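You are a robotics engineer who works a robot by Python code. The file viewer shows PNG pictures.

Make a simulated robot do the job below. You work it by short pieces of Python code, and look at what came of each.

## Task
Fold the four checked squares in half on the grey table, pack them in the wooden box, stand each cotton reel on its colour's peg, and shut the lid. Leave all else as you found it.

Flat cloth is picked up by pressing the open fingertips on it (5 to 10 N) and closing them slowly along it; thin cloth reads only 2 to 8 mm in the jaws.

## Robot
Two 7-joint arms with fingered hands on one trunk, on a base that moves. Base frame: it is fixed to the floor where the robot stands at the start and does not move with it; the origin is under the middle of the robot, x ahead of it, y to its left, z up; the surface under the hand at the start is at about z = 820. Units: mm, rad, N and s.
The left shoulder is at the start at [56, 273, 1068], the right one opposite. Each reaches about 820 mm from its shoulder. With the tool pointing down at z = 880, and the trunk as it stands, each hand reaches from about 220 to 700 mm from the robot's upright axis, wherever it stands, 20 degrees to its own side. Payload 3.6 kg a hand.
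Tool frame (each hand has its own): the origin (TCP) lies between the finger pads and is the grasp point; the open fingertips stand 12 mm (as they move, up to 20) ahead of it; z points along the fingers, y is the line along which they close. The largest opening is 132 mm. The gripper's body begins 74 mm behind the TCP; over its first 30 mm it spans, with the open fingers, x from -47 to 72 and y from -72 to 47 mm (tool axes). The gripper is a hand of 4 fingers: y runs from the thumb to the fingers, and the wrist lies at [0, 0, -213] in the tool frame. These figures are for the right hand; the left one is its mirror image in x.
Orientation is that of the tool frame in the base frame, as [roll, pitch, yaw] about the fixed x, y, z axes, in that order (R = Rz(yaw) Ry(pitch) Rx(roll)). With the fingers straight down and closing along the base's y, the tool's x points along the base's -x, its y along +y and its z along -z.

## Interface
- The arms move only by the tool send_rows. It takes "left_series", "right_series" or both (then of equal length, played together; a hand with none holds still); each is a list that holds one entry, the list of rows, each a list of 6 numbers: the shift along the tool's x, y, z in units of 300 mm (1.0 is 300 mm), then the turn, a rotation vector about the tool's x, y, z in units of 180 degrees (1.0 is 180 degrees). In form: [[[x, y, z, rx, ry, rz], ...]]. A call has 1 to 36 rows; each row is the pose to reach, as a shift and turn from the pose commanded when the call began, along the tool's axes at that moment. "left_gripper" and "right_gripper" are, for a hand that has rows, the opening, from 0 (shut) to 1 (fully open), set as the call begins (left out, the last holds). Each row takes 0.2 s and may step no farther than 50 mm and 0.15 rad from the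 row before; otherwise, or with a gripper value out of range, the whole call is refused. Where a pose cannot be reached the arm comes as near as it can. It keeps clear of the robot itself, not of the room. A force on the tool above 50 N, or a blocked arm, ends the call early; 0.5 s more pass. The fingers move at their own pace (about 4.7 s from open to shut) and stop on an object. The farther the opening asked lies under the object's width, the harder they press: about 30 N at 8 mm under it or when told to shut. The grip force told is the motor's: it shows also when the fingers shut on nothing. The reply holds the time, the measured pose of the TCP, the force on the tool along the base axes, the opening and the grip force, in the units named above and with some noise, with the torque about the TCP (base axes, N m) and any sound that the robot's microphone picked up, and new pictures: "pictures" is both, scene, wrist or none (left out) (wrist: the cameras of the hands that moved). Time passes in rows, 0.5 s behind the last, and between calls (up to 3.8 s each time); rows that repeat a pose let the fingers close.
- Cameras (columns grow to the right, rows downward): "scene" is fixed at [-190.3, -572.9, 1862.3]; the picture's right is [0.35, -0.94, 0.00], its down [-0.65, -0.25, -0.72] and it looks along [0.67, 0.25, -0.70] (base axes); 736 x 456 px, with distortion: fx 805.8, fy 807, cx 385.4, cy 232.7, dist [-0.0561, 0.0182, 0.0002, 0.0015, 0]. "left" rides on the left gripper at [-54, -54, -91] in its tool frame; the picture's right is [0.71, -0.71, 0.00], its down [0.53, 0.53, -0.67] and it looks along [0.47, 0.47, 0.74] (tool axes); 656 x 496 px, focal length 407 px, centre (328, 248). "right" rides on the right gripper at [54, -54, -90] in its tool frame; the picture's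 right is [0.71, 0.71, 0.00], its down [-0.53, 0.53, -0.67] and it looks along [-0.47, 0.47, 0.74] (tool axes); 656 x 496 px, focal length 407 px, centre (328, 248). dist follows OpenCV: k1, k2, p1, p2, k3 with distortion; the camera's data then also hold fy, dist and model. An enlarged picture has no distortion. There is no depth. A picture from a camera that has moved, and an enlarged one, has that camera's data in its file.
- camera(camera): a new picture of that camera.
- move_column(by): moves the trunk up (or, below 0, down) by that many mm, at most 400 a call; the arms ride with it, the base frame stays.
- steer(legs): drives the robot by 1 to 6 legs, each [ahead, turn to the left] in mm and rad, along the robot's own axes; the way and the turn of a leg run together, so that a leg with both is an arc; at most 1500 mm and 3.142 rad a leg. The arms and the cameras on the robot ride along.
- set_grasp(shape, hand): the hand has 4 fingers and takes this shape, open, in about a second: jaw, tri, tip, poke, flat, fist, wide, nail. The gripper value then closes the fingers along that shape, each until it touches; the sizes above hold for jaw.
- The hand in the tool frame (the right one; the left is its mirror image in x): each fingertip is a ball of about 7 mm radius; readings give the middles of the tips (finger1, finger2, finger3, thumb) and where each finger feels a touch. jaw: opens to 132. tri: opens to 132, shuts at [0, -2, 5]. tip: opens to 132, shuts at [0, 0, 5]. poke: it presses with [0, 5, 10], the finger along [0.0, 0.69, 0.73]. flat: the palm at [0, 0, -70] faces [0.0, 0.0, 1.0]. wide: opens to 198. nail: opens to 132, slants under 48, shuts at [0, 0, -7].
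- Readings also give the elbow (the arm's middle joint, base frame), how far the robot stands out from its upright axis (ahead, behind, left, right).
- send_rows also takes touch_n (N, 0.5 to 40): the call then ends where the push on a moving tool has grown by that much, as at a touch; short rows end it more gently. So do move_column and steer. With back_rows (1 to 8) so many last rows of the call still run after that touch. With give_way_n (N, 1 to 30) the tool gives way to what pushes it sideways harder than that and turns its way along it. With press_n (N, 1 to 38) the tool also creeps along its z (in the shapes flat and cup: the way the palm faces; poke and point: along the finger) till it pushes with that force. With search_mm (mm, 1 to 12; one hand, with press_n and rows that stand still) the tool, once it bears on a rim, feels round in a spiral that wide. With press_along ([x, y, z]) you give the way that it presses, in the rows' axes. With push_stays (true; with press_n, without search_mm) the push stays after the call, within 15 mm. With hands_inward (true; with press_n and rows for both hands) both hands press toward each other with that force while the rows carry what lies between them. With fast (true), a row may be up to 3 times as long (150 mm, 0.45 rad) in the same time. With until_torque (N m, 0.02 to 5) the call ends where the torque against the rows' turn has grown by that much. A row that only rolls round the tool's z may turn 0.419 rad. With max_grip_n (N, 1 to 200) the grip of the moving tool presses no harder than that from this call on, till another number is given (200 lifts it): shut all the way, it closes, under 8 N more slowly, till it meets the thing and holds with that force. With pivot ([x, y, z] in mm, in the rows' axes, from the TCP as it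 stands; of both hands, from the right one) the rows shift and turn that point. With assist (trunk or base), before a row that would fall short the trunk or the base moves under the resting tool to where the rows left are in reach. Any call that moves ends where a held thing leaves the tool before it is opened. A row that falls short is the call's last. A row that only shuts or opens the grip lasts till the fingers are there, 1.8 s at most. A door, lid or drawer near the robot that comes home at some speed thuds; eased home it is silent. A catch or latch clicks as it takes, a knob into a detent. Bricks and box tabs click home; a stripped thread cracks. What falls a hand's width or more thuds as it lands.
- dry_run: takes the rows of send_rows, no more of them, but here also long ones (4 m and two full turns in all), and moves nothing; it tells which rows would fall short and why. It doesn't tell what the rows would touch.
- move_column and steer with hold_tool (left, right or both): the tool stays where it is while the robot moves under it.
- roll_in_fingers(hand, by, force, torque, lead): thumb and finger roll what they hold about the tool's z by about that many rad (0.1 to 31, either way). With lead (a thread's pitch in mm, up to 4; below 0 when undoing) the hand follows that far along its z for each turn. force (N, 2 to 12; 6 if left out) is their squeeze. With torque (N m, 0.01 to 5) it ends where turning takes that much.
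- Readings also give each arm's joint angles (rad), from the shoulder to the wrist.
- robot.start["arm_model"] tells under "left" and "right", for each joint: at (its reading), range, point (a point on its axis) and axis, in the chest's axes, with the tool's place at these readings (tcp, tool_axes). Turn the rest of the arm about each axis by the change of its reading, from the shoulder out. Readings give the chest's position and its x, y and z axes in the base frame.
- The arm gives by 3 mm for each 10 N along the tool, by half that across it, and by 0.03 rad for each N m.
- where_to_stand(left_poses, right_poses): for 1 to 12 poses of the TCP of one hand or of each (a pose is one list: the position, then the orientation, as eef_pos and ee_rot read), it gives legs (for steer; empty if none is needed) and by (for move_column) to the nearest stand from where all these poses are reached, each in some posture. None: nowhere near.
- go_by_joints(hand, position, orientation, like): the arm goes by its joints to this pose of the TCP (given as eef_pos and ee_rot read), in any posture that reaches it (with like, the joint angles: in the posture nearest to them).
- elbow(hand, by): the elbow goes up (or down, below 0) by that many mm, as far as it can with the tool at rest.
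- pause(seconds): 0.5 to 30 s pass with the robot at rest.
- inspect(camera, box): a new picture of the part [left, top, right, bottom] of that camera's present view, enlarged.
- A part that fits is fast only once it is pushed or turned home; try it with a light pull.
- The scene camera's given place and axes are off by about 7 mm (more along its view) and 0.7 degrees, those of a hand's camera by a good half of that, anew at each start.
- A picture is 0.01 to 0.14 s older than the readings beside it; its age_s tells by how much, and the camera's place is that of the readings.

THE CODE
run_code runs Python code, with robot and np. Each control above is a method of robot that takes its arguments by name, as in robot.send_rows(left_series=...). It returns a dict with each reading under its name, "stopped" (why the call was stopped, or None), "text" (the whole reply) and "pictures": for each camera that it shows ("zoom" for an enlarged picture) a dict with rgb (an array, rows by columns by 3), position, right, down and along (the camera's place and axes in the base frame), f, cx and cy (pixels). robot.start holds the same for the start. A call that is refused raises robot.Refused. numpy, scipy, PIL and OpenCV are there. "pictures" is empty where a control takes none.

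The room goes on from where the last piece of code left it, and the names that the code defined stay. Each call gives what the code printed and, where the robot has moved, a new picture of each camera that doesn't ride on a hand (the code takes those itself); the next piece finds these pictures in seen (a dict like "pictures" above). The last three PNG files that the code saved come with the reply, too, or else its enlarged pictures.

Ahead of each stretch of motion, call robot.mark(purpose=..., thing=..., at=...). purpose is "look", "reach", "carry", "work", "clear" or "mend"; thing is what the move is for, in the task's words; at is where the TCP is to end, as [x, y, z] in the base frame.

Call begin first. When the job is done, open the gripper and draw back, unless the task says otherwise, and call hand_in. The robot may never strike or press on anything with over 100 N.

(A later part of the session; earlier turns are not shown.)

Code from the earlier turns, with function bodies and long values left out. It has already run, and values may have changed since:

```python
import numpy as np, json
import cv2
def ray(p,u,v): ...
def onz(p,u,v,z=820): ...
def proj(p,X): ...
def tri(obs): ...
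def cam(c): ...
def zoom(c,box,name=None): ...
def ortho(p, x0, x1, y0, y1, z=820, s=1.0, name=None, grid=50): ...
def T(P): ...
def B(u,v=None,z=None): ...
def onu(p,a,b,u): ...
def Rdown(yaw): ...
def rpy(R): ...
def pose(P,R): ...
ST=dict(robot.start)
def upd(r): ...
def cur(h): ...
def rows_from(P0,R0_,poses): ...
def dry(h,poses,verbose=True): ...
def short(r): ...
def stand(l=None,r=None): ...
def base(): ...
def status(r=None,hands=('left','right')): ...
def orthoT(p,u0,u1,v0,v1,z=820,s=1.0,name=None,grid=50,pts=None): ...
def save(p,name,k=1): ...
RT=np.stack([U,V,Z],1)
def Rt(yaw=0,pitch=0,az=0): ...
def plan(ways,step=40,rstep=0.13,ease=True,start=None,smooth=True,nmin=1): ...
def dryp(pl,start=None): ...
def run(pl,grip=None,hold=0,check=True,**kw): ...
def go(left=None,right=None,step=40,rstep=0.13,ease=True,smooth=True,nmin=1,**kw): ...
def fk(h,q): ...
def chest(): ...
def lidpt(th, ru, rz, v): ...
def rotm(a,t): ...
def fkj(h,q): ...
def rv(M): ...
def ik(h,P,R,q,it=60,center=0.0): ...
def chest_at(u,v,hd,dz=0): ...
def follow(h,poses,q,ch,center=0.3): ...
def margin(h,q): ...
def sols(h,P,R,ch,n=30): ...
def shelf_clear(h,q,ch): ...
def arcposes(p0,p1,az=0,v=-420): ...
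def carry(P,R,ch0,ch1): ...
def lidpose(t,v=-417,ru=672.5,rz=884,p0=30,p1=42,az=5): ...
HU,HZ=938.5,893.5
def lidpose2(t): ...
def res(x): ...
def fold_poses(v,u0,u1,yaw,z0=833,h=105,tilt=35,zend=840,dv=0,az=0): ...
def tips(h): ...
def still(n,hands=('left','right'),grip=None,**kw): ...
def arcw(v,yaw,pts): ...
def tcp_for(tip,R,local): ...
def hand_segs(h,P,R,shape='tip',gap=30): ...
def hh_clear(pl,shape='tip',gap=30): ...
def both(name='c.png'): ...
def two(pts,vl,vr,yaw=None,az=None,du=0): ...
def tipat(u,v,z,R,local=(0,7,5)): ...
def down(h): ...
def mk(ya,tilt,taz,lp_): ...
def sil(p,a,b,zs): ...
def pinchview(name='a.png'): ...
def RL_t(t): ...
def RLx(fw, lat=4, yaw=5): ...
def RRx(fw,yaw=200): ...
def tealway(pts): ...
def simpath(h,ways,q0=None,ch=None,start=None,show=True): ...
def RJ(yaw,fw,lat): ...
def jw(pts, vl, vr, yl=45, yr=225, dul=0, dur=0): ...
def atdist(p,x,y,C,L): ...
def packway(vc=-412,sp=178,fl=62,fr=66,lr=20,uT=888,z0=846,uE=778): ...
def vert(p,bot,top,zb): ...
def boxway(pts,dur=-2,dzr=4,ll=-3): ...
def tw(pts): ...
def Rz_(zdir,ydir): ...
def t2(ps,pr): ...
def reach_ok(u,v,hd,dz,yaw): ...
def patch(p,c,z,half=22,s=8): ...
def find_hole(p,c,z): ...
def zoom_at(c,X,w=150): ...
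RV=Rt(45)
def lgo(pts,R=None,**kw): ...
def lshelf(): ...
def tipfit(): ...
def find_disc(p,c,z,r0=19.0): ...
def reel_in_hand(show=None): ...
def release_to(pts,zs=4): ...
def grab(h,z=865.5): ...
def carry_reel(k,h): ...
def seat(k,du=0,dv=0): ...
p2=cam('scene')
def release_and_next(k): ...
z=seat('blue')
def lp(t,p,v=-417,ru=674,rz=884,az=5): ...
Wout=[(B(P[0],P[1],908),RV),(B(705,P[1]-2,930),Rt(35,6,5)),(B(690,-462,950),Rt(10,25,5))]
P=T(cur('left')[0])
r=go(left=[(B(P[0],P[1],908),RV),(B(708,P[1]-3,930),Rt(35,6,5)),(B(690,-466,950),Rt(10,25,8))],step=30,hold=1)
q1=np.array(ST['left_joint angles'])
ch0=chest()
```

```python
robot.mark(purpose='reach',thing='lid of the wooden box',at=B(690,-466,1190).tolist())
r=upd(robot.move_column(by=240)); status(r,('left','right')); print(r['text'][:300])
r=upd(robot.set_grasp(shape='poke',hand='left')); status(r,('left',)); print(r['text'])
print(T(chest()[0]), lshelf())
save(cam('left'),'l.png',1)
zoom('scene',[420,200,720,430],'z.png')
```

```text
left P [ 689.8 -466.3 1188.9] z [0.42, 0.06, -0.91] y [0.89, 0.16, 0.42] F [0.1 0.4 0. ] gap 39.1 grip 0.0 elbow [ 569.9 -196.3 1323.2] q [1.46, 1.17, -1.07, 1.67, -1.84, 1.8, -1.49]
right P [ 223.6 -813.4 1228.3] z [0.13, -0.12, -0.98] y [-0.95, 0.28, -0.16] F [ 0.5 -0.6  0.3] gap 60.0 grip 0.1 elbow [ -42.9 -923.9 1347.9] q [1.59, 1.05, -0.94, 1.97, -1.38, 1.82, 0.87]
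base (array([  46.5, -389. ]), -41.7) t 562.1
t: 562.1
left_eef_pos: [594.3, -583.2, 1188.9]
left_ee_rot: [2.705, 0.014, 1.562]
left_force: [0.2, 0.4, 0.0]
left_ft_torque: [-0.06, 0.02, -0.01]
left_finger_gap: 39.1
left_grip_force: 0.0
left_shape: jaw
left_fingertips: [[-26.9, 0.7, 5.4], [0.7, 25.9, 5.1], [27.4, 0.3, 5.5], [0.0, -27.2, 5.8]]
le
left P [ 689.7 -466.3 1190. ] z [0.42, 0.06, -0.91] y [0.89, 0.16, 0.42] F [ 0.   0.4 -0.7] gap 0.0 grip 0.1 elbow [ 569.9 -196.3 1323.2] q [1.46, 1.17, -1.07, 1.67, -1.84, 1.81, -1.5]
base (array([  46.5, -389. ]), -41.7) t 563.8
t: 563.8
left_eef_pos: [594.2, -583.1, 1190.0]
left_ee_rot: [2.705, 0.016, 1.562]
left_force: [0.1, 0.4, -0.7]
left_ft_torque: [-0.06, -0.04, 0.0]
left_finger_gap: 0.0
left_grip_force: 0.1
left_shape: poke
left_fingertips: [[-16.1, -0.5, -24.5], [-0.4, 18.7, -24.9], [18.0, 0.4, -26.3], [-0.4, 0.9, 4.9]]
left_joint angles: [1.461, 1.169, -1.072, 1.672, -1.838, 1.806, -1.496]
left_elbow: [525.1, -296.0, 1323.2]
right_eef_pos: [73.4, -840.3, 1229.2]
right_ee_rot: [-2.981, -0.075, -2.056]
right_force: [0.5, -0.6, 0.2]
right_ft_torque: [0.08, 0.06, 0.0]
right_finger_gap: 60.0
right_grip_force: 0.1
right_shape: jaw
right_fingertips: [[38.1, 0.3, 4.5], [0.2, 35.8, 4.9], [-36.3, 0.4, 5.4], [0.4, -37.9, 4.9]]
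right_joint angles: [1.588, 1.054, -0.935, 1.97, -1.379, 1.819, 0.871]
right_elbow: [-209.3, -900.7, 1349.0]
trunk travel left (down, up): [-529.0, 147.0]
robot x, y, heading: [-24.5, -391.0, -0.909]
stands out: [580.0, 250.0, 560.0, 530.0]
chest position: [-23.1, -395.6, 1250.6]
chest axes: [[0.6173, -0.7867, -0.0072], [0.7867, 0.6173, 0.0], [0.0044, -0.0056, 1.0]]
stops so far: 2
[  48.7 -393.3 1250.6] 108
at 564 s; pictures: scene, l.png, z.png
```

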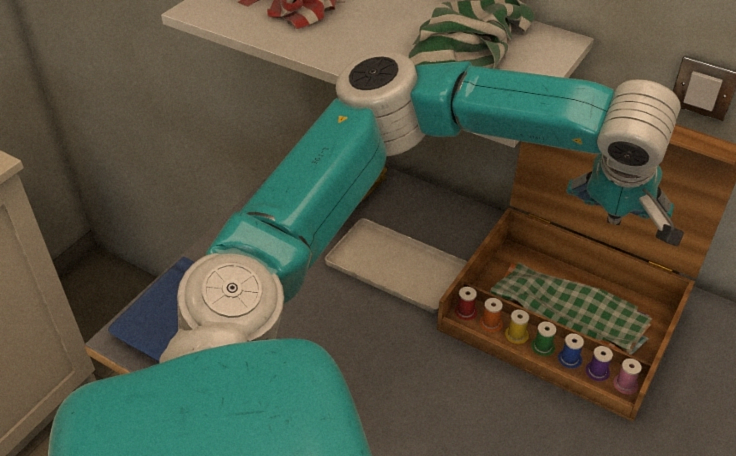

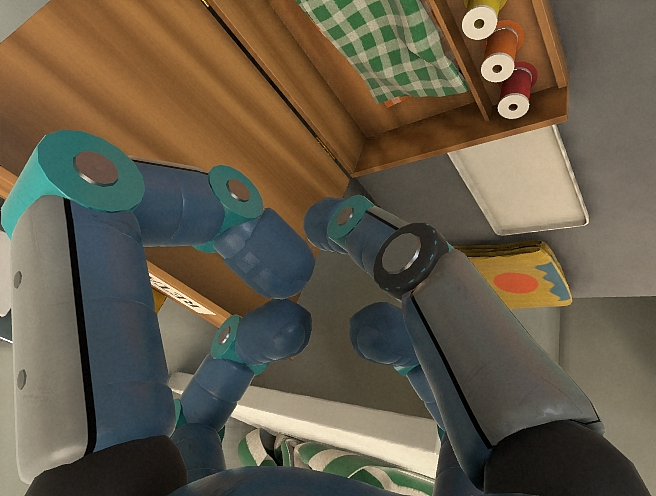

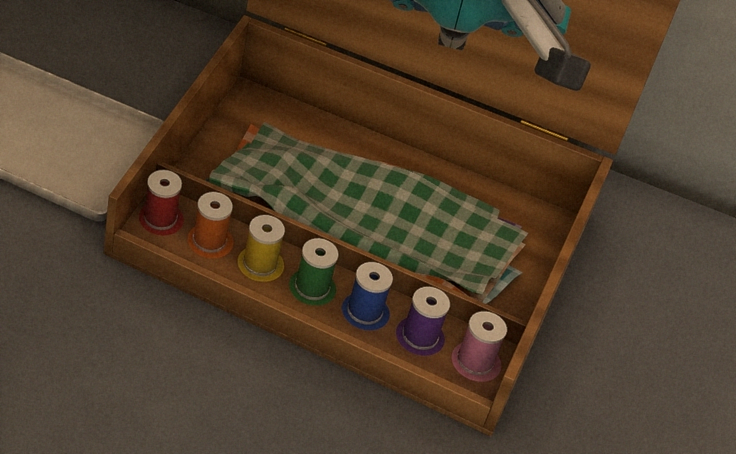

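```python
def lq(t,p,v=-419,ru=674,rz=884,az=8):
    R_=Rt(az,p,az);return (lidpt(t,ru,rz,v)-5*R_[:,2],R_)
ways=[(B(830,-435,1200),Rt(8,38,8)),lq(95,42,ru=648,rz=862),lq(95,42)]+[lq(t,30+12*t/95) for t in (80,65,50,35,20,10,0)]+[(B(630,-419,882),Rt(8,30,8))]
q2,out=simpath('left',ways)
# without centring (elbow stays about where it is)
q=np.array(ST['left_joint angles']);pl=plan({'left':ways[:4]},step=25,rstep=0.1,ease=False)['left']
o=follow('left',pl,q,chest(),center=0.0)
for (qq,e,el),(P,R) in zip(o,pl): print(T(P),round(e),round(shelf_clear('left',qq,chest())),el)
print(dryp(plan({'left':ways})))
```

```text
[ 830. -435. 1200.] err 0 marg 0.42 shelf 77 dq 0.39 [1.76, 1.2, -1.68, 1.32, -1.85, 1.35, -1.76] [ 557.  -201.7 1375.6]
   [ 929.1 -419.5 1189.4] err 0 marg 0.69 shelf 61 dq 0.15 [1.64, 1.01, -1.65, 0.77, -1.84, 1.15, -2.08] [ 564.3 -255.7 1339. ]
   [ 948.8 -419.5 1161.5] err 0 marg 0.51 shelf 49 dq 0.12 [1.57, 0.9, -1.63, 0.55, -1.8, 1.07, -2.19] [ 563.6 -283.7 1313.9]
   [ 880.  -419.4 1156.2] err 0 marg 0.78 shelf 52 dq 0.27 [1.63, 1.15, -1.66, 1.15, -1.91, 1.21, -1.83] [ 566.3 -211.4 1343.8]
   [ 815.  -419.4 1133.1] err 0 marg 0.72 shelf 58 dq 0.13 [1.62, 1.25, -1.66, 1.49, -1.96, 1.29, -1.6] [ 563.3 -179.3 1348.7]
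   [ 758.3 -419.4 1094. ] err 0 marg 0.67 shelf 61 dq 0.08 [1.58, 1.29, -1.67, 1.73, -2.01, 1.33, -1.41] [ 563.4 -166.5 1341.5]
   [ 713.6 -419.4 1041.6] err 0 marg 0.65 shelf 70 dq 0.06 [1.5, 1.27, -1.68, 1.87, -2.08, 1.34, -1.23] [ 567.5 -167.8 1322.5]
   [ 684.  -419.4  979.3] err 0 marg 0.61 shelf 79 dq 0.05 [1.38, 1.21, -1.7, 1.9, -2.17, 1.3, -1.1] [ 572.7 -178.1 1291.6]
   [ 673.8 -419.4  934.3] err 0 marg 0.62 shelf 80 dq 0.04 [1.3, 1.15, -1.71, 1.86, -2.24, 1.26, -1.04] [ 574.5 -187.2 1266.1]
   [ 671.5 -419.3  888.3] err 0 marg 0.57 shelf 76 dq 0.05 [1.22, 1.08, -1.73, 1.78, -2.29, 1.2, -1.02] [ 574.  -197.2 1238.9]
   [ 630. -419.  882.] err 0 marg 0.52 shelf 76 dq 0.07 [1.22, 1.06, -1.76, 1.9, -2.34, 1.27, -0.89] [ 573.8 -203.2 1234.3]
[ 713.7 -460.1 1193.7] 0 102 [ 570.  -194.4 1323.3]
[ 737.8 -454.3 1196.4] 0 95 [ 569.8 -192.7 1323.6]
[ 762.1 -448.7 1198.3] 0 90 [ 569.9 -192.3 1323.2]
[ 786.5 -443.5 1199.4] 0 85 [ 570.1 -193.3 1322.2]
[ 811.  -438.6 1199.9] 0 80 [ 570.5 -195.8 1320.6]
[ 835.6 -434.  1200. ] 0 76 [ 571.  -200.3 1318.7]
[ 860.2 -429.7 1199.1] 0 72 [ 571.6 -208.9 1316.4]
[ 884.8 -425.7 1197.2] 0 67 [ 571.9 -220.6 1313.7]
[ 909.3 -422.1 1193.9] 0 60 [ 571.5 -236.2 1310.3]
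[ 932.9 -419.2 1187. ] 0 53 [ 569.7 -257.3 1305.4]
[ 946.8 -419.3 1166.3] 0 42 [ 567.  -277.6 1295.2]
[ 930.  -419.5 1157.3] 0 33 [ 571.7 -252.2 1292.1]
[ 905.  -419.5 1156.4] 0 35 [ 573.9 -225.2 1293.8]
[ 880.  -419.4 1156.2] 0 41 [ 574.  -205.4 1296.1]
every row is in reach
at 564 s; pictures: scene
```

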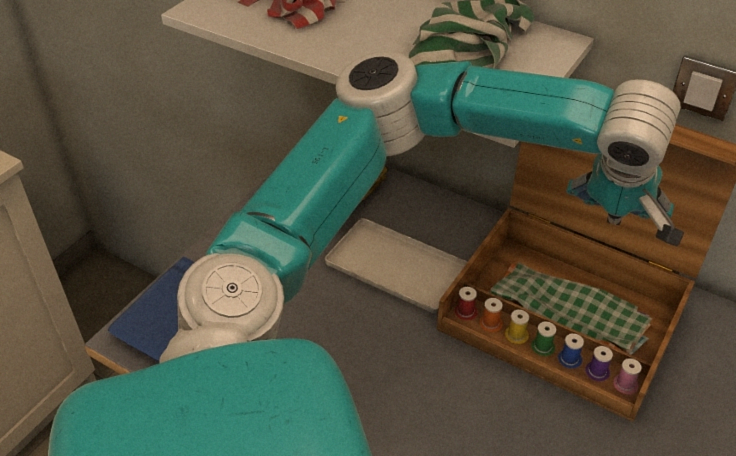

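```python
robot.mark(purpose='reach',thing='lid of the wooden box',at=lq(95,42)[0].tolist())
r=go(left=[(B(820,-437,1198),Rt(8,38,8)),(B(915,-421,1188),Rt(8,42,8))],step=36,hold=1); status(r,('left',)); print(lshelf())
pL=cam('left'); save(pL,'l.png',1)
pS=zoom('scene',[560,40,736,190],'z.png')
```

```text
left P [ 915.4 -420.7 1188.9] z [0.66, 0.1, -0.74] y [0.74, 0.1, 0.67] F [ 0.2  1.5 -0.3] gap 0.0 grip 0.0 elbow [ 571.2 -237.8 1308.8] q [1.47, 1.03, -1.19, 0.89, -2.16, 1.33, -2.08]
base (array([  46.5, -389. ]), -41.7) t 565.9
56
at 566 s; pictures: scene, l.png, z.png
```

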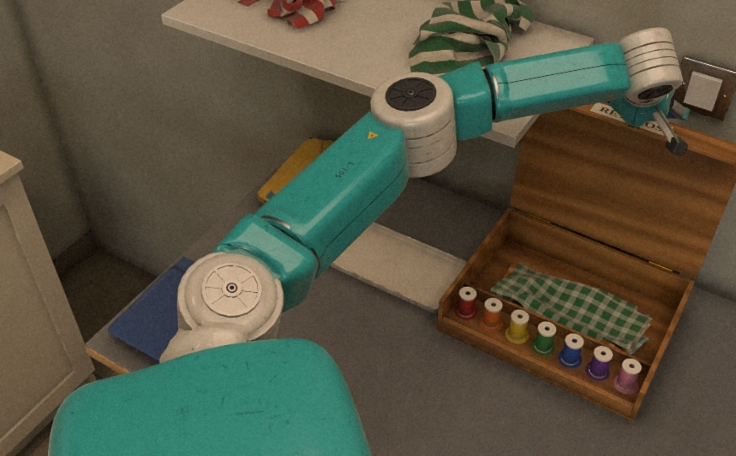

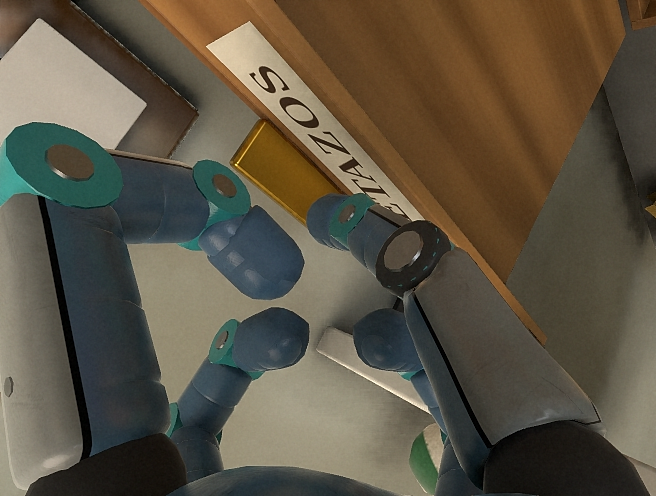

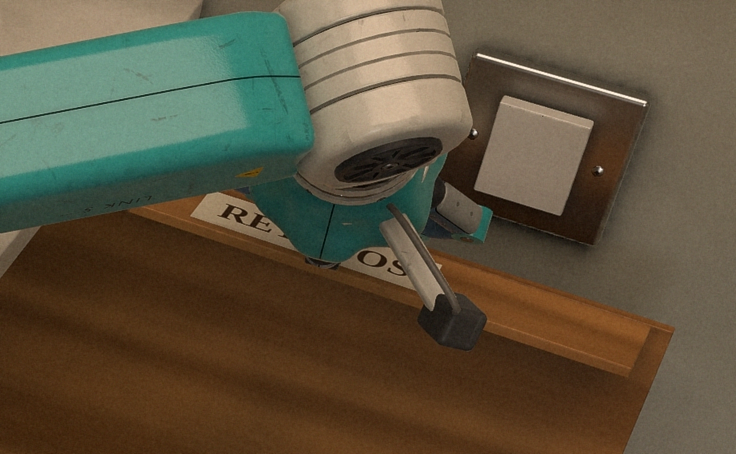

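```python
im=cv2.resize(pL['rgb'].copy(),None,fx=2,fy=2)
for th,col in ((95,(0,255,0)),):
    for (ru,rz,v) in [(663,891,-377),(663,891,-436),(682,891,-436),(682,891,-377),(682,848,-436),(682,848,-377),(682,848,-480),(682,899,-480)]:
        x=proj(pL,lidpt(th,ru,rz,v)); x=np.ravel(x); print(th,ru,rz,v,np.round(x),T(lidpt(th,ru,rz,v)))
        cv2.circle(im,(int(x[0]*2),int(x[1]*2)),4,col,-1)
save(im,'o.png',1)
print(T(pL['position']))
```

```text
95 663 891 -377 [349. 240.] [ 960.  -377.  1168.2]
95 663 891 -436 [253. 155.] [ 960.  -436.  1168.2]
95 682 891 -436 [281. 114.] [ 958.4 -436.  1149.2]
95 682 891 -377 [371. 205.] [ 958.4 -377.  1149.2]
95 682 848 -436 [353. 105.] [ 915.5 -436.  1153. ]
95 682 848 -377 [447. 218.] [ 915.5 -377.  1153. ]
95 682 848 -480 [238. -34.] [ 915.5 -480.  1153. ]
95 682 899 -480 [174.  20.] [ 966.3 -480.  1148.5]
[ 823.9 -488.7 1219.2]
at 566 s; pictures: o.png
```

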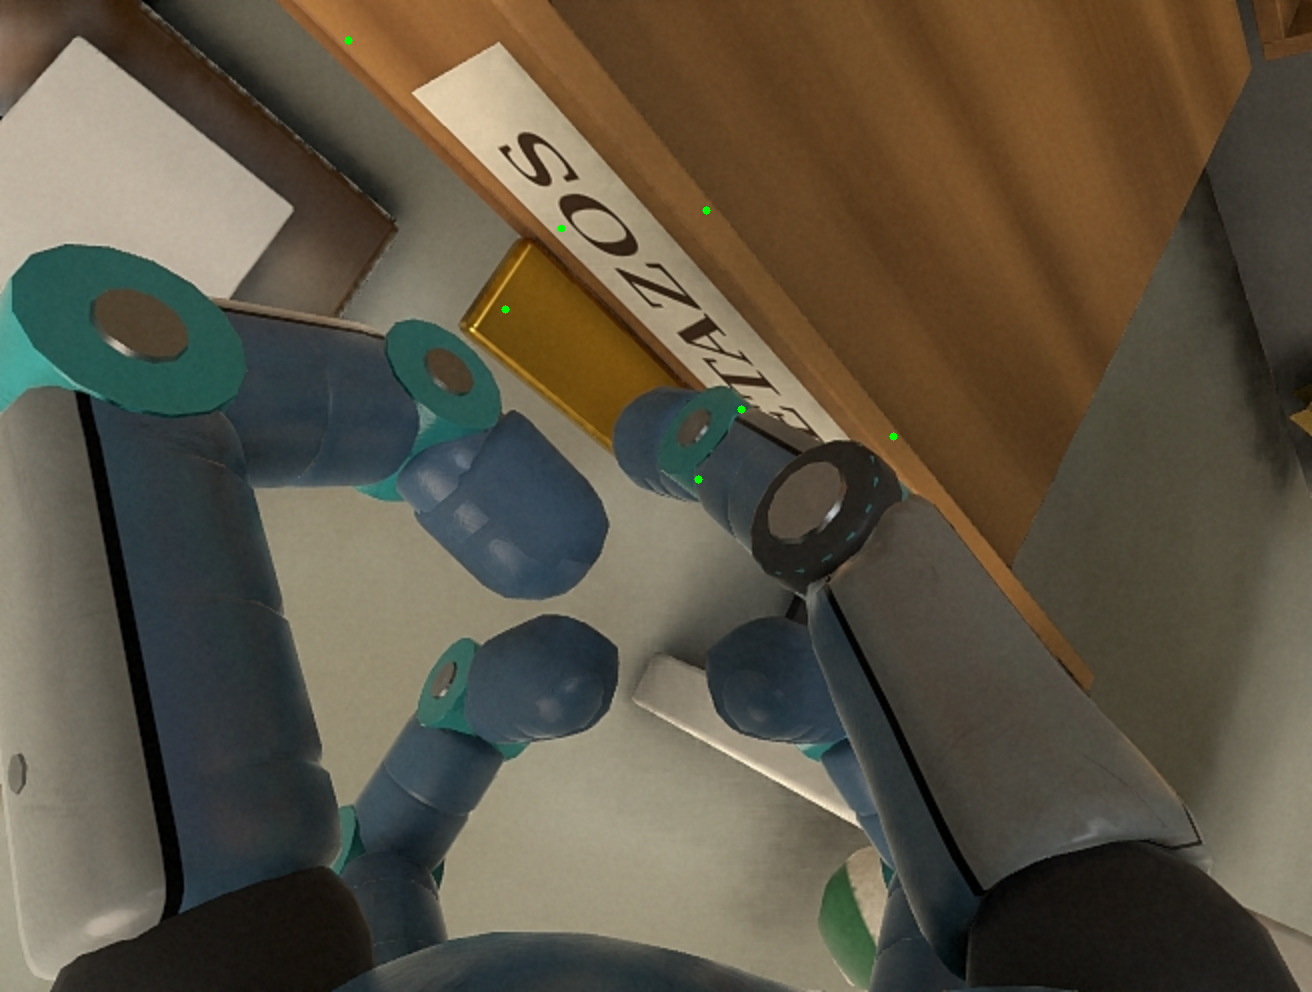

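```python
from scipy.optimize import least_squares
def onv(p,x,y,v):
    o,d=ray(p,x,y); a=np.array(T(o),float); b=np.array(T(o+100*d),float)-a
    return a+b*(v-a[1])/b[1]
for nm,(x,y) in dict(top=(470,330),base=(527,240)).items():
    for v in (-433,-436,-439): print(nm,np.round(onv(pL,x/2,y/2,v),1))
def onz_(p,x,y,z):
    o,d=ray(p,x,y); return T(o+d*(z-o[2])/d[2])
for z in (1148,1151,1154):
    print(z,'edge',[onz_(pL,x/2,y/2,z) for x,y in ((492,0),(700,245),(880,450))],'rear',[onz_(pL,x/2,y/2,z-4) for x,y in ((280,0),(500,220))],'base',onz_(pL,527/2,120,z-4))
# triangulate with the earlier scene picture
cr=cv2.resize(p2['rgb'][80:150,580:690],None,fx=10,fy=10,interpolation=cv2.INTER_CUBIC); save(cr,'cr.png',1)
```

```text
top [ 977.8 -433.  1169.7]
top [ 969.5 -436.  1172.4]
top [ 961.2 -439.  1175. ]
base [ 978.6 -433.  1146.3]
base [ 970.3 -436.  1150.2]
base [ 961.9 -439.  1154.2]
1148 edge [array([ 929.2, -472.4, 1148. ]), array([ 929.8, -425.6, 1148. ]), array([ 928.9, -362.7, 1148. ])] rear [array([ 983. , -490.4, 1144. ]), array([ 985.7, -437.7, 1144. ])] base [ 983.5 -431.2 1144. ]
1151 edge [array([ 924.7, -473.1, 1151. ]), array([ 925.3, -428.2, 1151. ]), array([ 924.5, -368. , 1151. ])] rear [array([ 976.6, -490.4, 1147. ]), array([ 979.2, -439.7, 1147. ])] base [ 977.2 -433.5 1147. ]
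1154 edge [array([ 920.3, -473.8, 1154. ]), array([ 920.8, -430.9, 1154. ]), array([ 920. , -373.4, 1154. ])] rear [array([ 970.3, -490.3, 1150. ]), array([ 972.8, -441.8, 1150. ])] base [ 970.8 -435.8 1150. ]
at 566 s; pictures: cr.png
```

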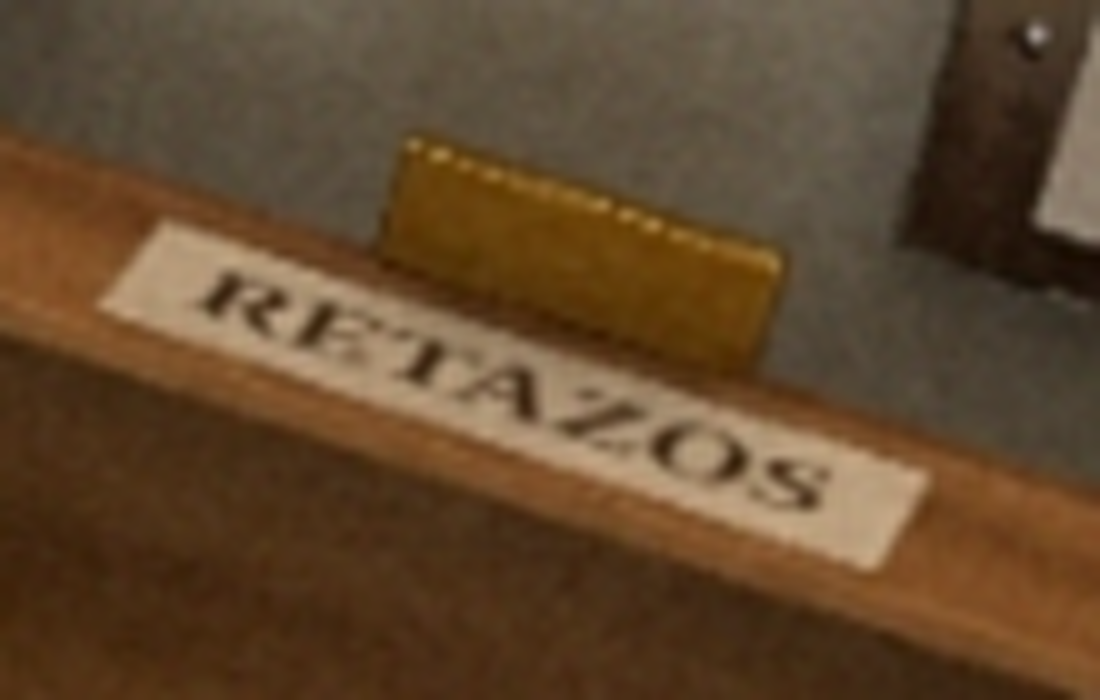

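```python
def lidframe(P):   # polar coordinates of a table point about the hinge
    x=T(P);du,dz=x[0]-HU,x[2]-HZ
    return round(float(np.hypot(du,dz)),1),round(float(np.degrees(np.arctan2(dz,-du))),1)
def tipP():
    P,R=cur('left');return P+R@np.array(ST['left_fingertips'][3])
W=[lq(97.5,42,ru=658,rz=874),lq(97.5,42,ru=668,rz=879),lq(97.5,42,ru=680,rz=880)]
print([T(w[0]) for w in W])
r=go(left=W,step=10,ease=False,touch_n=2.5); status(r,('left',)); print(T(tipP()),lidframe(tipP()),lshelf())
save(cam('left'),'l.png',1)
```

```text
[array([ 952.5, -419.5, 1177.9]), array([ 956.1, -419.5, 1167.3]), array([ 955.5, -419.5, 1155.3])]
STOPPED: stopped in row 7 (left hand): the force on the tool changed by as much as was asked; the commanded pose now lies on the row's line, as far along as the tool got
left P [ 955.2 -419.5 1165.2] z [0.66, 0.1, -0.74] y [0.74, 0.1, 0.67] F [0.5 0.9 1.1] gap 0.0 grip 0.1 elbow [ 559.2 -304.9 1297. ] q [1.5, 0.82, -1.19, 0.38, -2.13, 1.14, -2.33]
base (array([  46.5, -389. ]), -41.7) t 568.9
  > left_touch: [-, -, -, [-0.6, -17.3, -3.1]]
[ 958.  -419.2 1161.1] (268.3, 94.2) 49
at 569 s; pictures: scene, l.png
```

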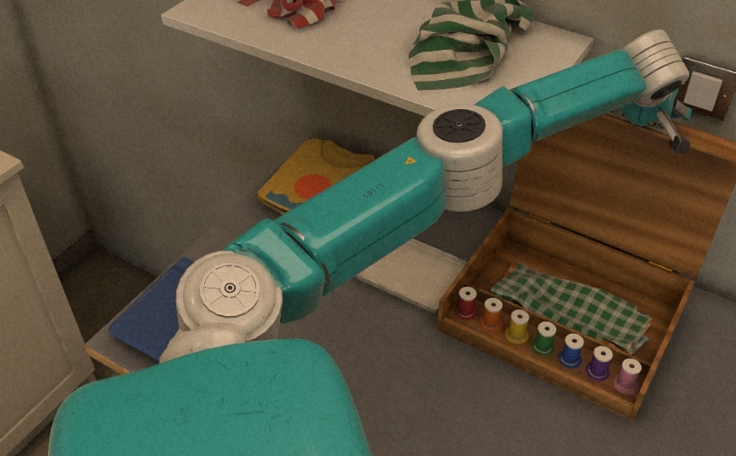

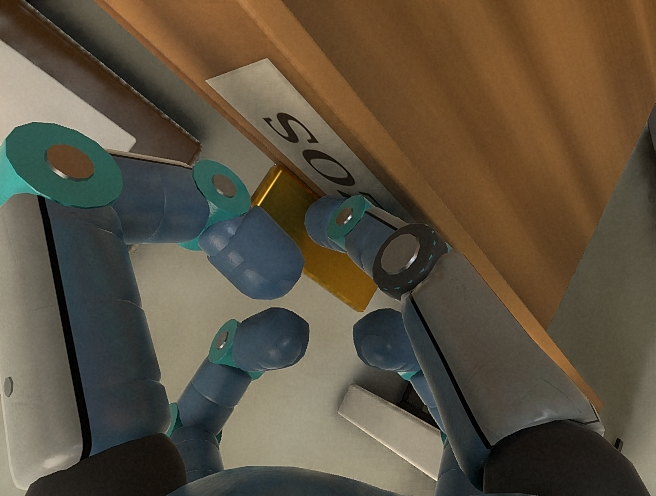

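```python
def tippose(a,r,p,v=-419.3,az=8):
    R_=Rt(az,p,az);x=B(HU-r*np.cos(np.radians(a)),v,HZ+r*np.sin(np.radians(a)))
    return (x-R_@np.array([-0.4,0.9,4.9]),R_)
robot.mark(purpose='work',thing='lid of the wooden box',at=tippose(-2,266,30)[0].tolist())
P,R=cur('left')
a=np.radians(85);d=RT@np.array([np.cos(a),0,-np.sin(a)]);dt=R.T@d
angs=[94.2,94.2,93.6,92.5,91,89,87,84.5,82,79,76,73,70,67.5,66]
rows=[tippose(x,267.3 if x>93 else 267.3-1.8*min(1,(93-x)/15),42-4*(94.2-x)/28) for x in angs]
print(dt,T(rows[0][0]),T(P))
r=run({'left':rows},press_n=4,press_along=[float(x) for x in dt]); status(r,('left',)); print(T(tipP()),lidframe(tipP()),lshelf()); print(r['text'][-500:])
save(cam('left'),'l.png',1)
```

```text
[-0.  -0.6  0.8] [ 954.1 -419.5 1163.1] [ 955.2 -419.5 1165.2]
left P [ 827.4 -419.4 1143.7] z [0.61, 0.08, -0.79] y [0.78, 0.11, 0.62] F [-0.3  0.3  0.8] gap 0.0 grip 0.1 elbow [ 571.2 -175.8 1299.9] q [1.35, 1.22, -1.19, 1.43, -2.12, 1.47, -1.76]
base (array([  46.5, -389. ]), -41.7) t 572.4
  > left_touch: [-, -, -, [-3.6, -1.1, 13.1]]
[ 829.6 -418.9 1136.4] (266.2, 65.8) 48
35.8, 4.9], [-36.3, 0.4, 5.4], [0.4, -37.9, 4.9]]
right_joint angles: [1.588, 1.054, -0.935, 1.97, -1.379, 1.819, 0.869]
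right_elbow: [-209.3, -900.7, 1349.0]
left joints allow a turn about the tool's z of: [1.222, -5.236]
trunk travel left (down, up): [-528.0, 148.0]
robot x, y, heading: [-24.5, -391.0, -0.909]
stands out: [640.0, 250.0, 580.0, 530.0]
chest position: [-23.5, -395.6, 1250.6]
chest axes: [[0.6173, -0.7867, -0.007], [0.7867, 0.6173, 0.0003], [0.0041, -0.0056, 1.0]]
stops so far: 2
at 572 s; pictures: scene, l.png
```

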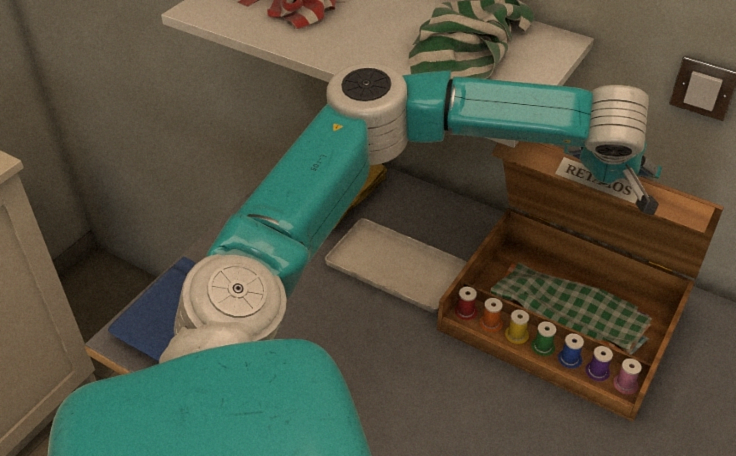

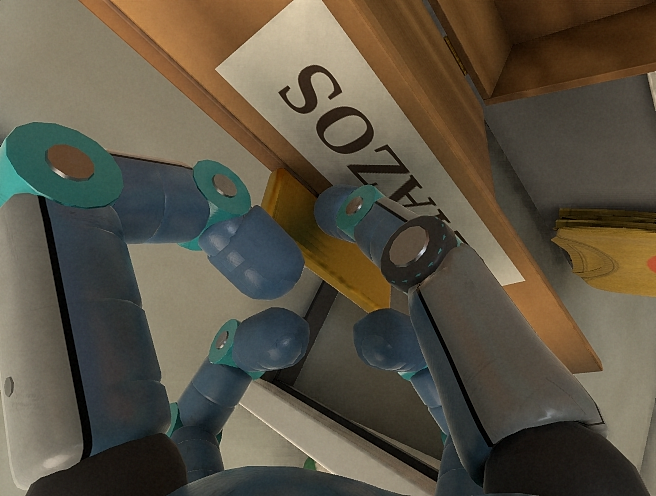

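```python
print(ST['left_fingertips'])
angs=[64.5,62,58.5,54,49,44,39,34,29,24,19.5,15.5,12,9,6.5,4.3,2.5,1.1,0,-0.9,-1.7,-2.4,-3.0,-3.4]
rows=[tippose(x,266.4,30+8*max(0,x)/66) for x in angs]
r=run({'left':rows},hold=1); status(r,('left',)); print(T(tipP()),lidframe(tipP()),lshelf()); print([l for l in r['text'].split('\n') if 'sound' in l or 'heard' in l or 'touch' in l])
save(cam('left'),'l.png',1)
zoom('scene',[420,200,720,430],'z.png')
```

```text
[[-18.7, -0.3, -27.2], [0.2, 19.0, -27.3], [19.5, 1.0, -26.8], [0.2, -2.8, 7.1]]
left P [ 668.  -420.7  883.3] z [0.5, 0.07, -0.86] y [0.85, 0.13, 0.5] F [-3.8  0.3  3.5] gap 0.0 grip 0.0 elbow [ 561.9 -169.2 1183. ] q [0.94, 1.06, -1.35, 1.78, -2.41, 1.36, -1.16]
base (array([  46.5, -389. ]), -41.7) t 577.7
  > left_touch: [-, -, [36.4, 5.2, -17.4], -]
[ 670.2 -420.1  878.6] (268.7, -3.2) 90
['left_touch: [-, -, [36.4, 5.2, -17.4], -]']
at 578 s; pictures: scene, l.png, z.png
```

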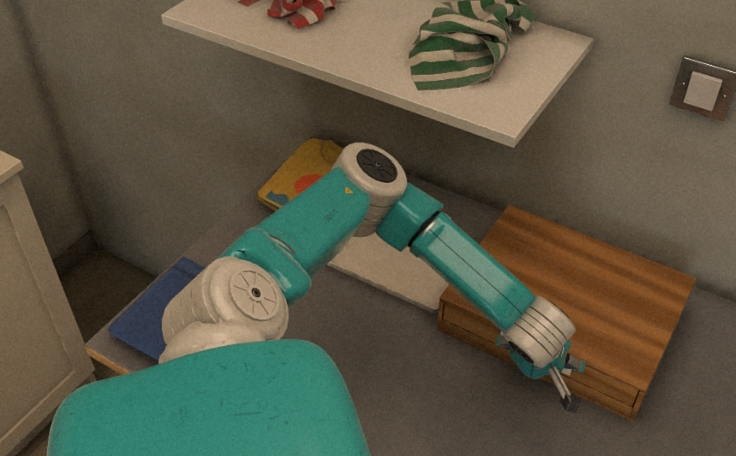

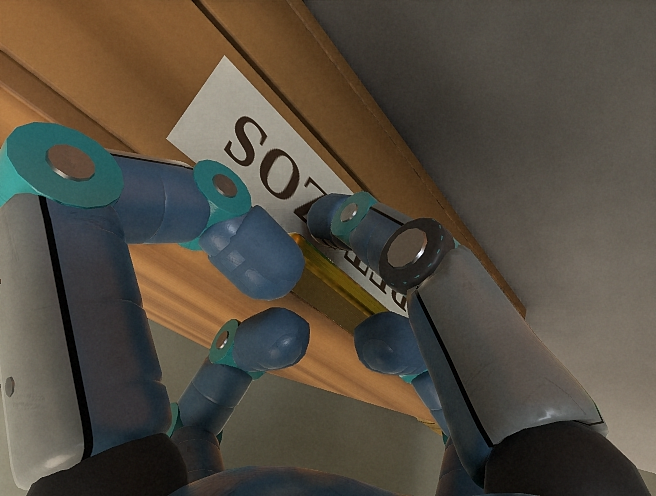

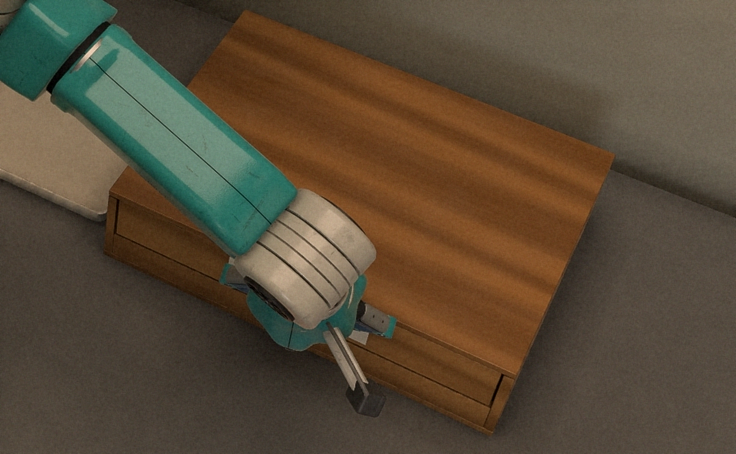

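```python
P,R=cur('left')
Rend=Rt(5,15,0)
ways=[(B(655,-420.7,885.5),R),(B(630,-420,888),R),(B(560,-380,950),Rt(6,24,4)),(B(490,-290,1060),Rend)]
q,out=simpath('left',ways)
pl=plan({'left':ways},step=36)
print(dryp(pl),[T(p[0]) for p in pl['left']])
```

```text
[ 655.  -420.7  885.5] err 0 marg 0.50 shelf 81 dq 0.21 [1.09, 1.08, -1.56, 1.82, -2.36, 1.3, -1.04] [ 568.8 -184.2 1211.9]
   [ 630. -420.  888.] err 0 marg 0.52 shelf 78 dq 0.11 [1.21, 1.07, -1.73, 1.9, -2.34, 1.29, -0.89] [ 572.5 -199.8 1234. ]
   [ 560. -380.  950.] err 0 marg 0.22 shelf 78 dq 0.08 [1.25, 1.28, -1.66, 2.29, -2.24, 1.37, -0.87] [ 567.3 -145.1 1274.9]
   [ 490. -290. 1060.] err 57 marg 0.02 shelf 97 dq 0.93 [2.33, 1.64, -2.55, 2.49, -1.71, 1.12, -1.2] [ 495.7  -59.4 1413. ]
left hand would fall short: row 8, 9, 10 (row 8: joint 4 at its end (1 is at the shoulder); short by 31.0 mm and 0.035 rad; the last pose is in reach with the trunk moved by -100.0 mm; with assist the robot looks for a place from which the rows are in reach) [array([ 651.5, -420.7,  885.9]), array([ 619. , -417.5,  891.6]), array([ 593.9, -406. ,  910.1]), array([ 573.8, -391.8,  932.8]), array([ 555.3, -375.8,  955.7]), array([ 537.7, -358.6,  978.3]), array([ 521.4, -340.4, 1001.2]), array([ 507.1, -321.1, 1024.5]), array([ 495. , -300.6, 1048.1]), array([ 490., -290., 1060.])]
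at 578 s; pictures: scene
```

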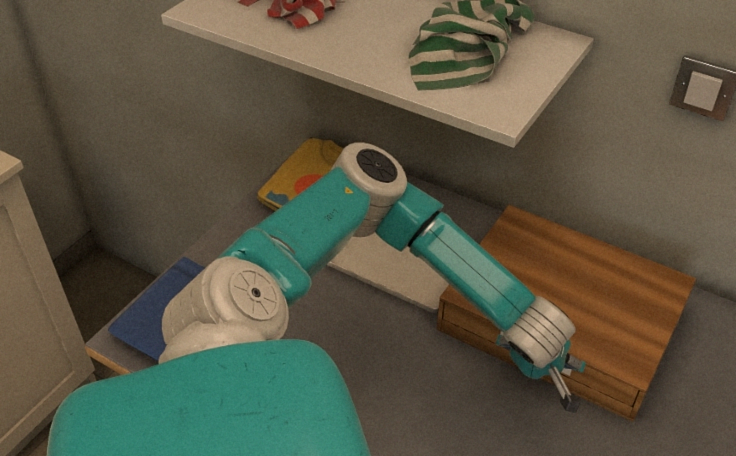

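```python
P,R=cur('left')
ways=[(B(655,-420.7,885.5),R),(B(630,-421,888),R),(B(570,-445,945),Rt(6,22,4)),(B(505,-500,1020),Rt(0,10,0))]
q,out=simpath('left',ways)
pl=plan({'left':ways},step=32)
t=dryp(pl);print(t)
if 'fall short' not in t and min(o[2] for o in out)>30:
    robot.mark(purpose='clear',thing='lid of the wooden box',at=ways[-1][0].tolist())
    r=run(pl); status(r,('left',))
    r=upd(robot.set_grasp(shape='jaw',hand='left')); status(r,('left','right'))
    save(cam('left'),'l.png',1)
    zoom('scene',[420,190,720,430],'z.png')
```

```text
[ 655.  -420.7  885.5] err 0 marg 0.50 shelf 81 dq 0.21 [1.09, 1.08, -1.56, 1.82, -2.36, 1.3, -1.04] [ 568.8 -184.2 1211.9]
   [ 630. -421.  888.] err 0 marg 0.52 shelf 77 dq 0.11 [1.21, 1.06, -1.73, 1.9, -2.34, 1.29, -0.89] [ 572.5 -200.8 1234. ]
   [ 570. -445.  945.] err 0 marg 0.43 shelf 77 dq 0.06 [1.35, 1.1, -1.68, 2.08, -2.11, 1.33, -0.91] [ 574.1 -206.  1272.9]
   [ 505. -500. 1020.] err 0 marg 0.42 shelf 86 dq 0.08 [1.56, 1.03, -1.61, 2.07, -1.69, 1.32, -1.05] [ 567.9 -244.4 1321.9]
every row is in reach
left P [ 506.1 -498.5 1018.5] z [0.17, 0.0, -0.99] y [0.99, -0.01, 0.17] F [0.4 0.8 0.2] gap 0.0 grip 0.1 elbow [ 572.5 -227.3 1229.1] q [1.18, 0.97, -1.13, 2.07, -1.84, 1.66, -1.12]
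base (array([  46.5, -389. ]), -41.7) t 580.0
left P [ 506.4 -498.4 1018.5] z [0.17, 0.0, -0.99] y [0.99, -0.01, 0.17] F [0.5 1.  0. ] gap 128.1 grip 0.0 elbow [ 572.5 -227.3 1229.1] q [1.18, 0.97, -1.13, 2.07, -1.84, 1.66, -1.12]
right P [ 224.  -813.2 1229.5] z [0.13, -0.12, -0.98] y [-0.95, 0.28, -0.16] F [ 0.5 -0.6  0.2] gap 60.0 grip 0.1 elbow [ -43.3 -923.7 1349. ] q [1.59, 1.05, -0.94, 1.97, -1.38, 1.82, 0.87]
base (array([  46.5, -389. ]), -41.7) t 580.9
at 581 s; pictures: scene, l.png, z.png
```

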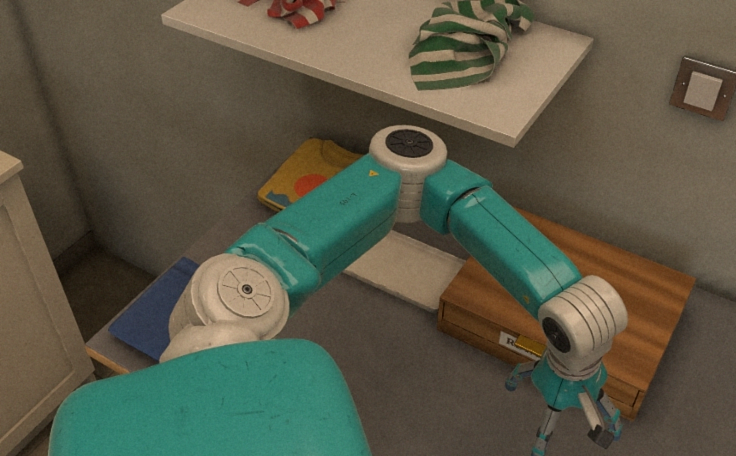

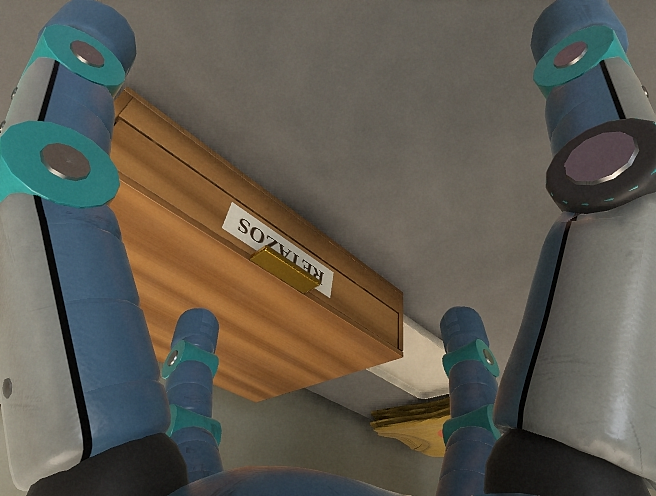

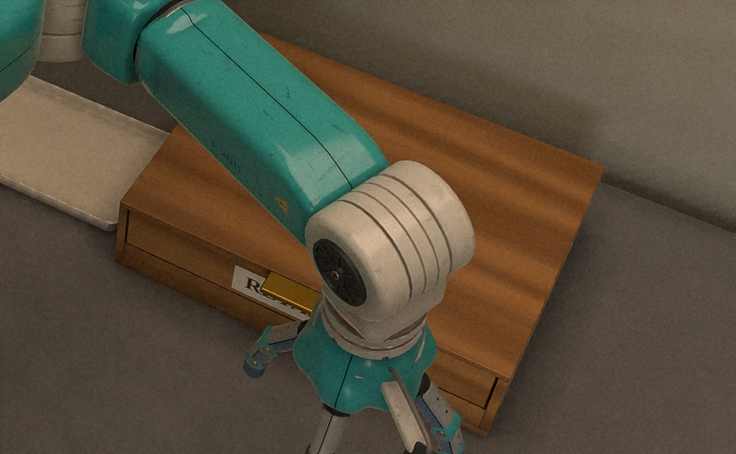

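```python
zoom('left',[100,70,420,400],'zl.png')
a=robot.start['pictures']['scene']['rgb']; b=cam('scene')['rgb']
save(np.vstack([a,b]),'cmp.png',1)
save(((a.astype(int)+b.astype(int))//2).astype(np.uint8),'mix.png',2)
```

```text
at 581 s; pictures: zl.png, cmp.png, mix.png
```

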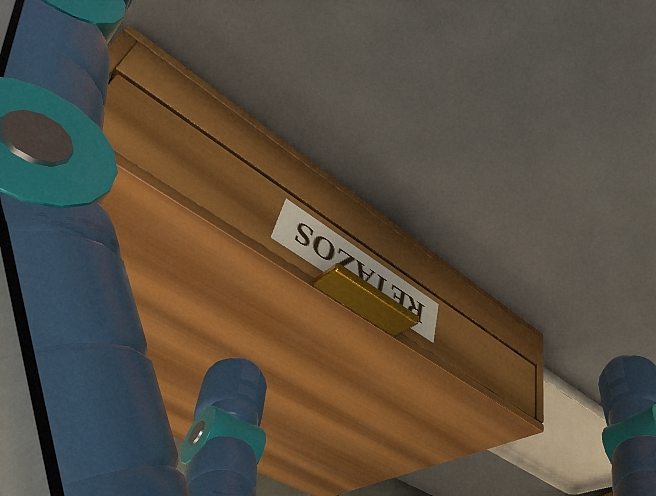

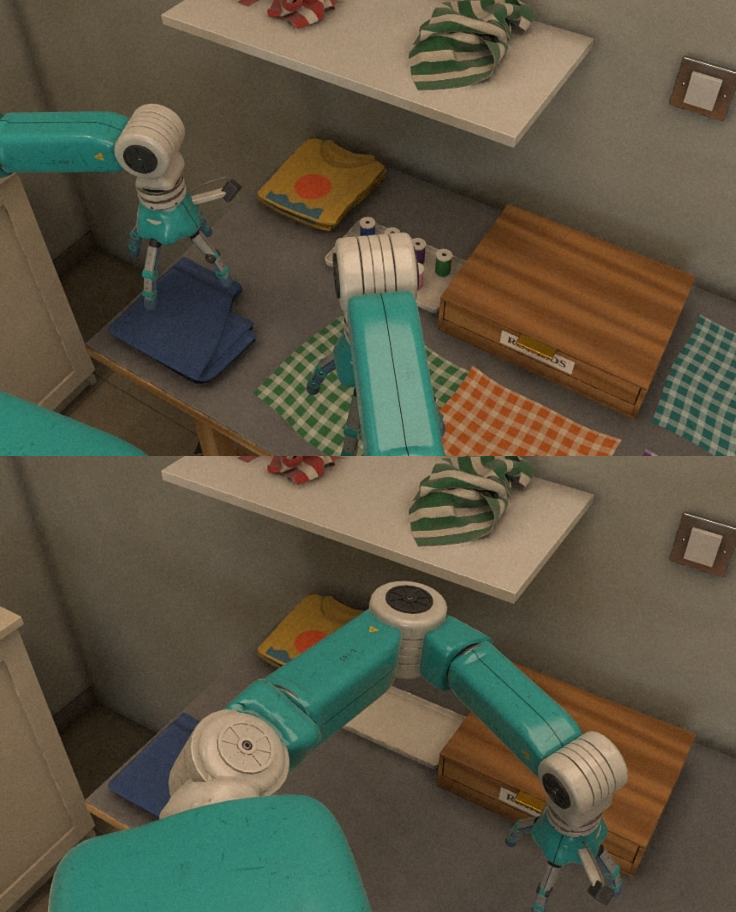

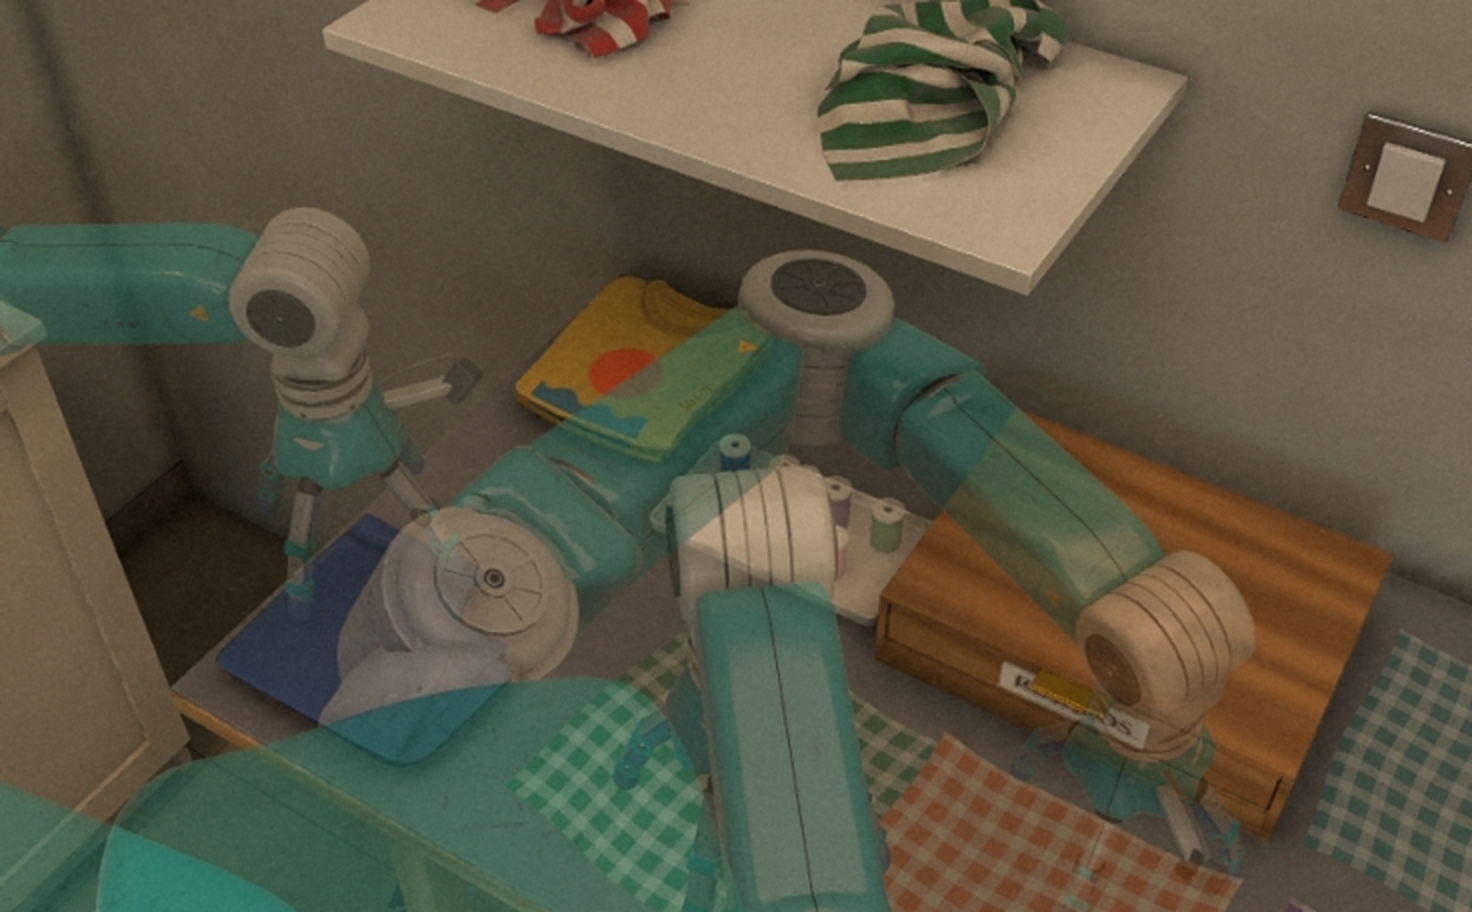

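Request:
hand_in()

```text
Handed in.
```

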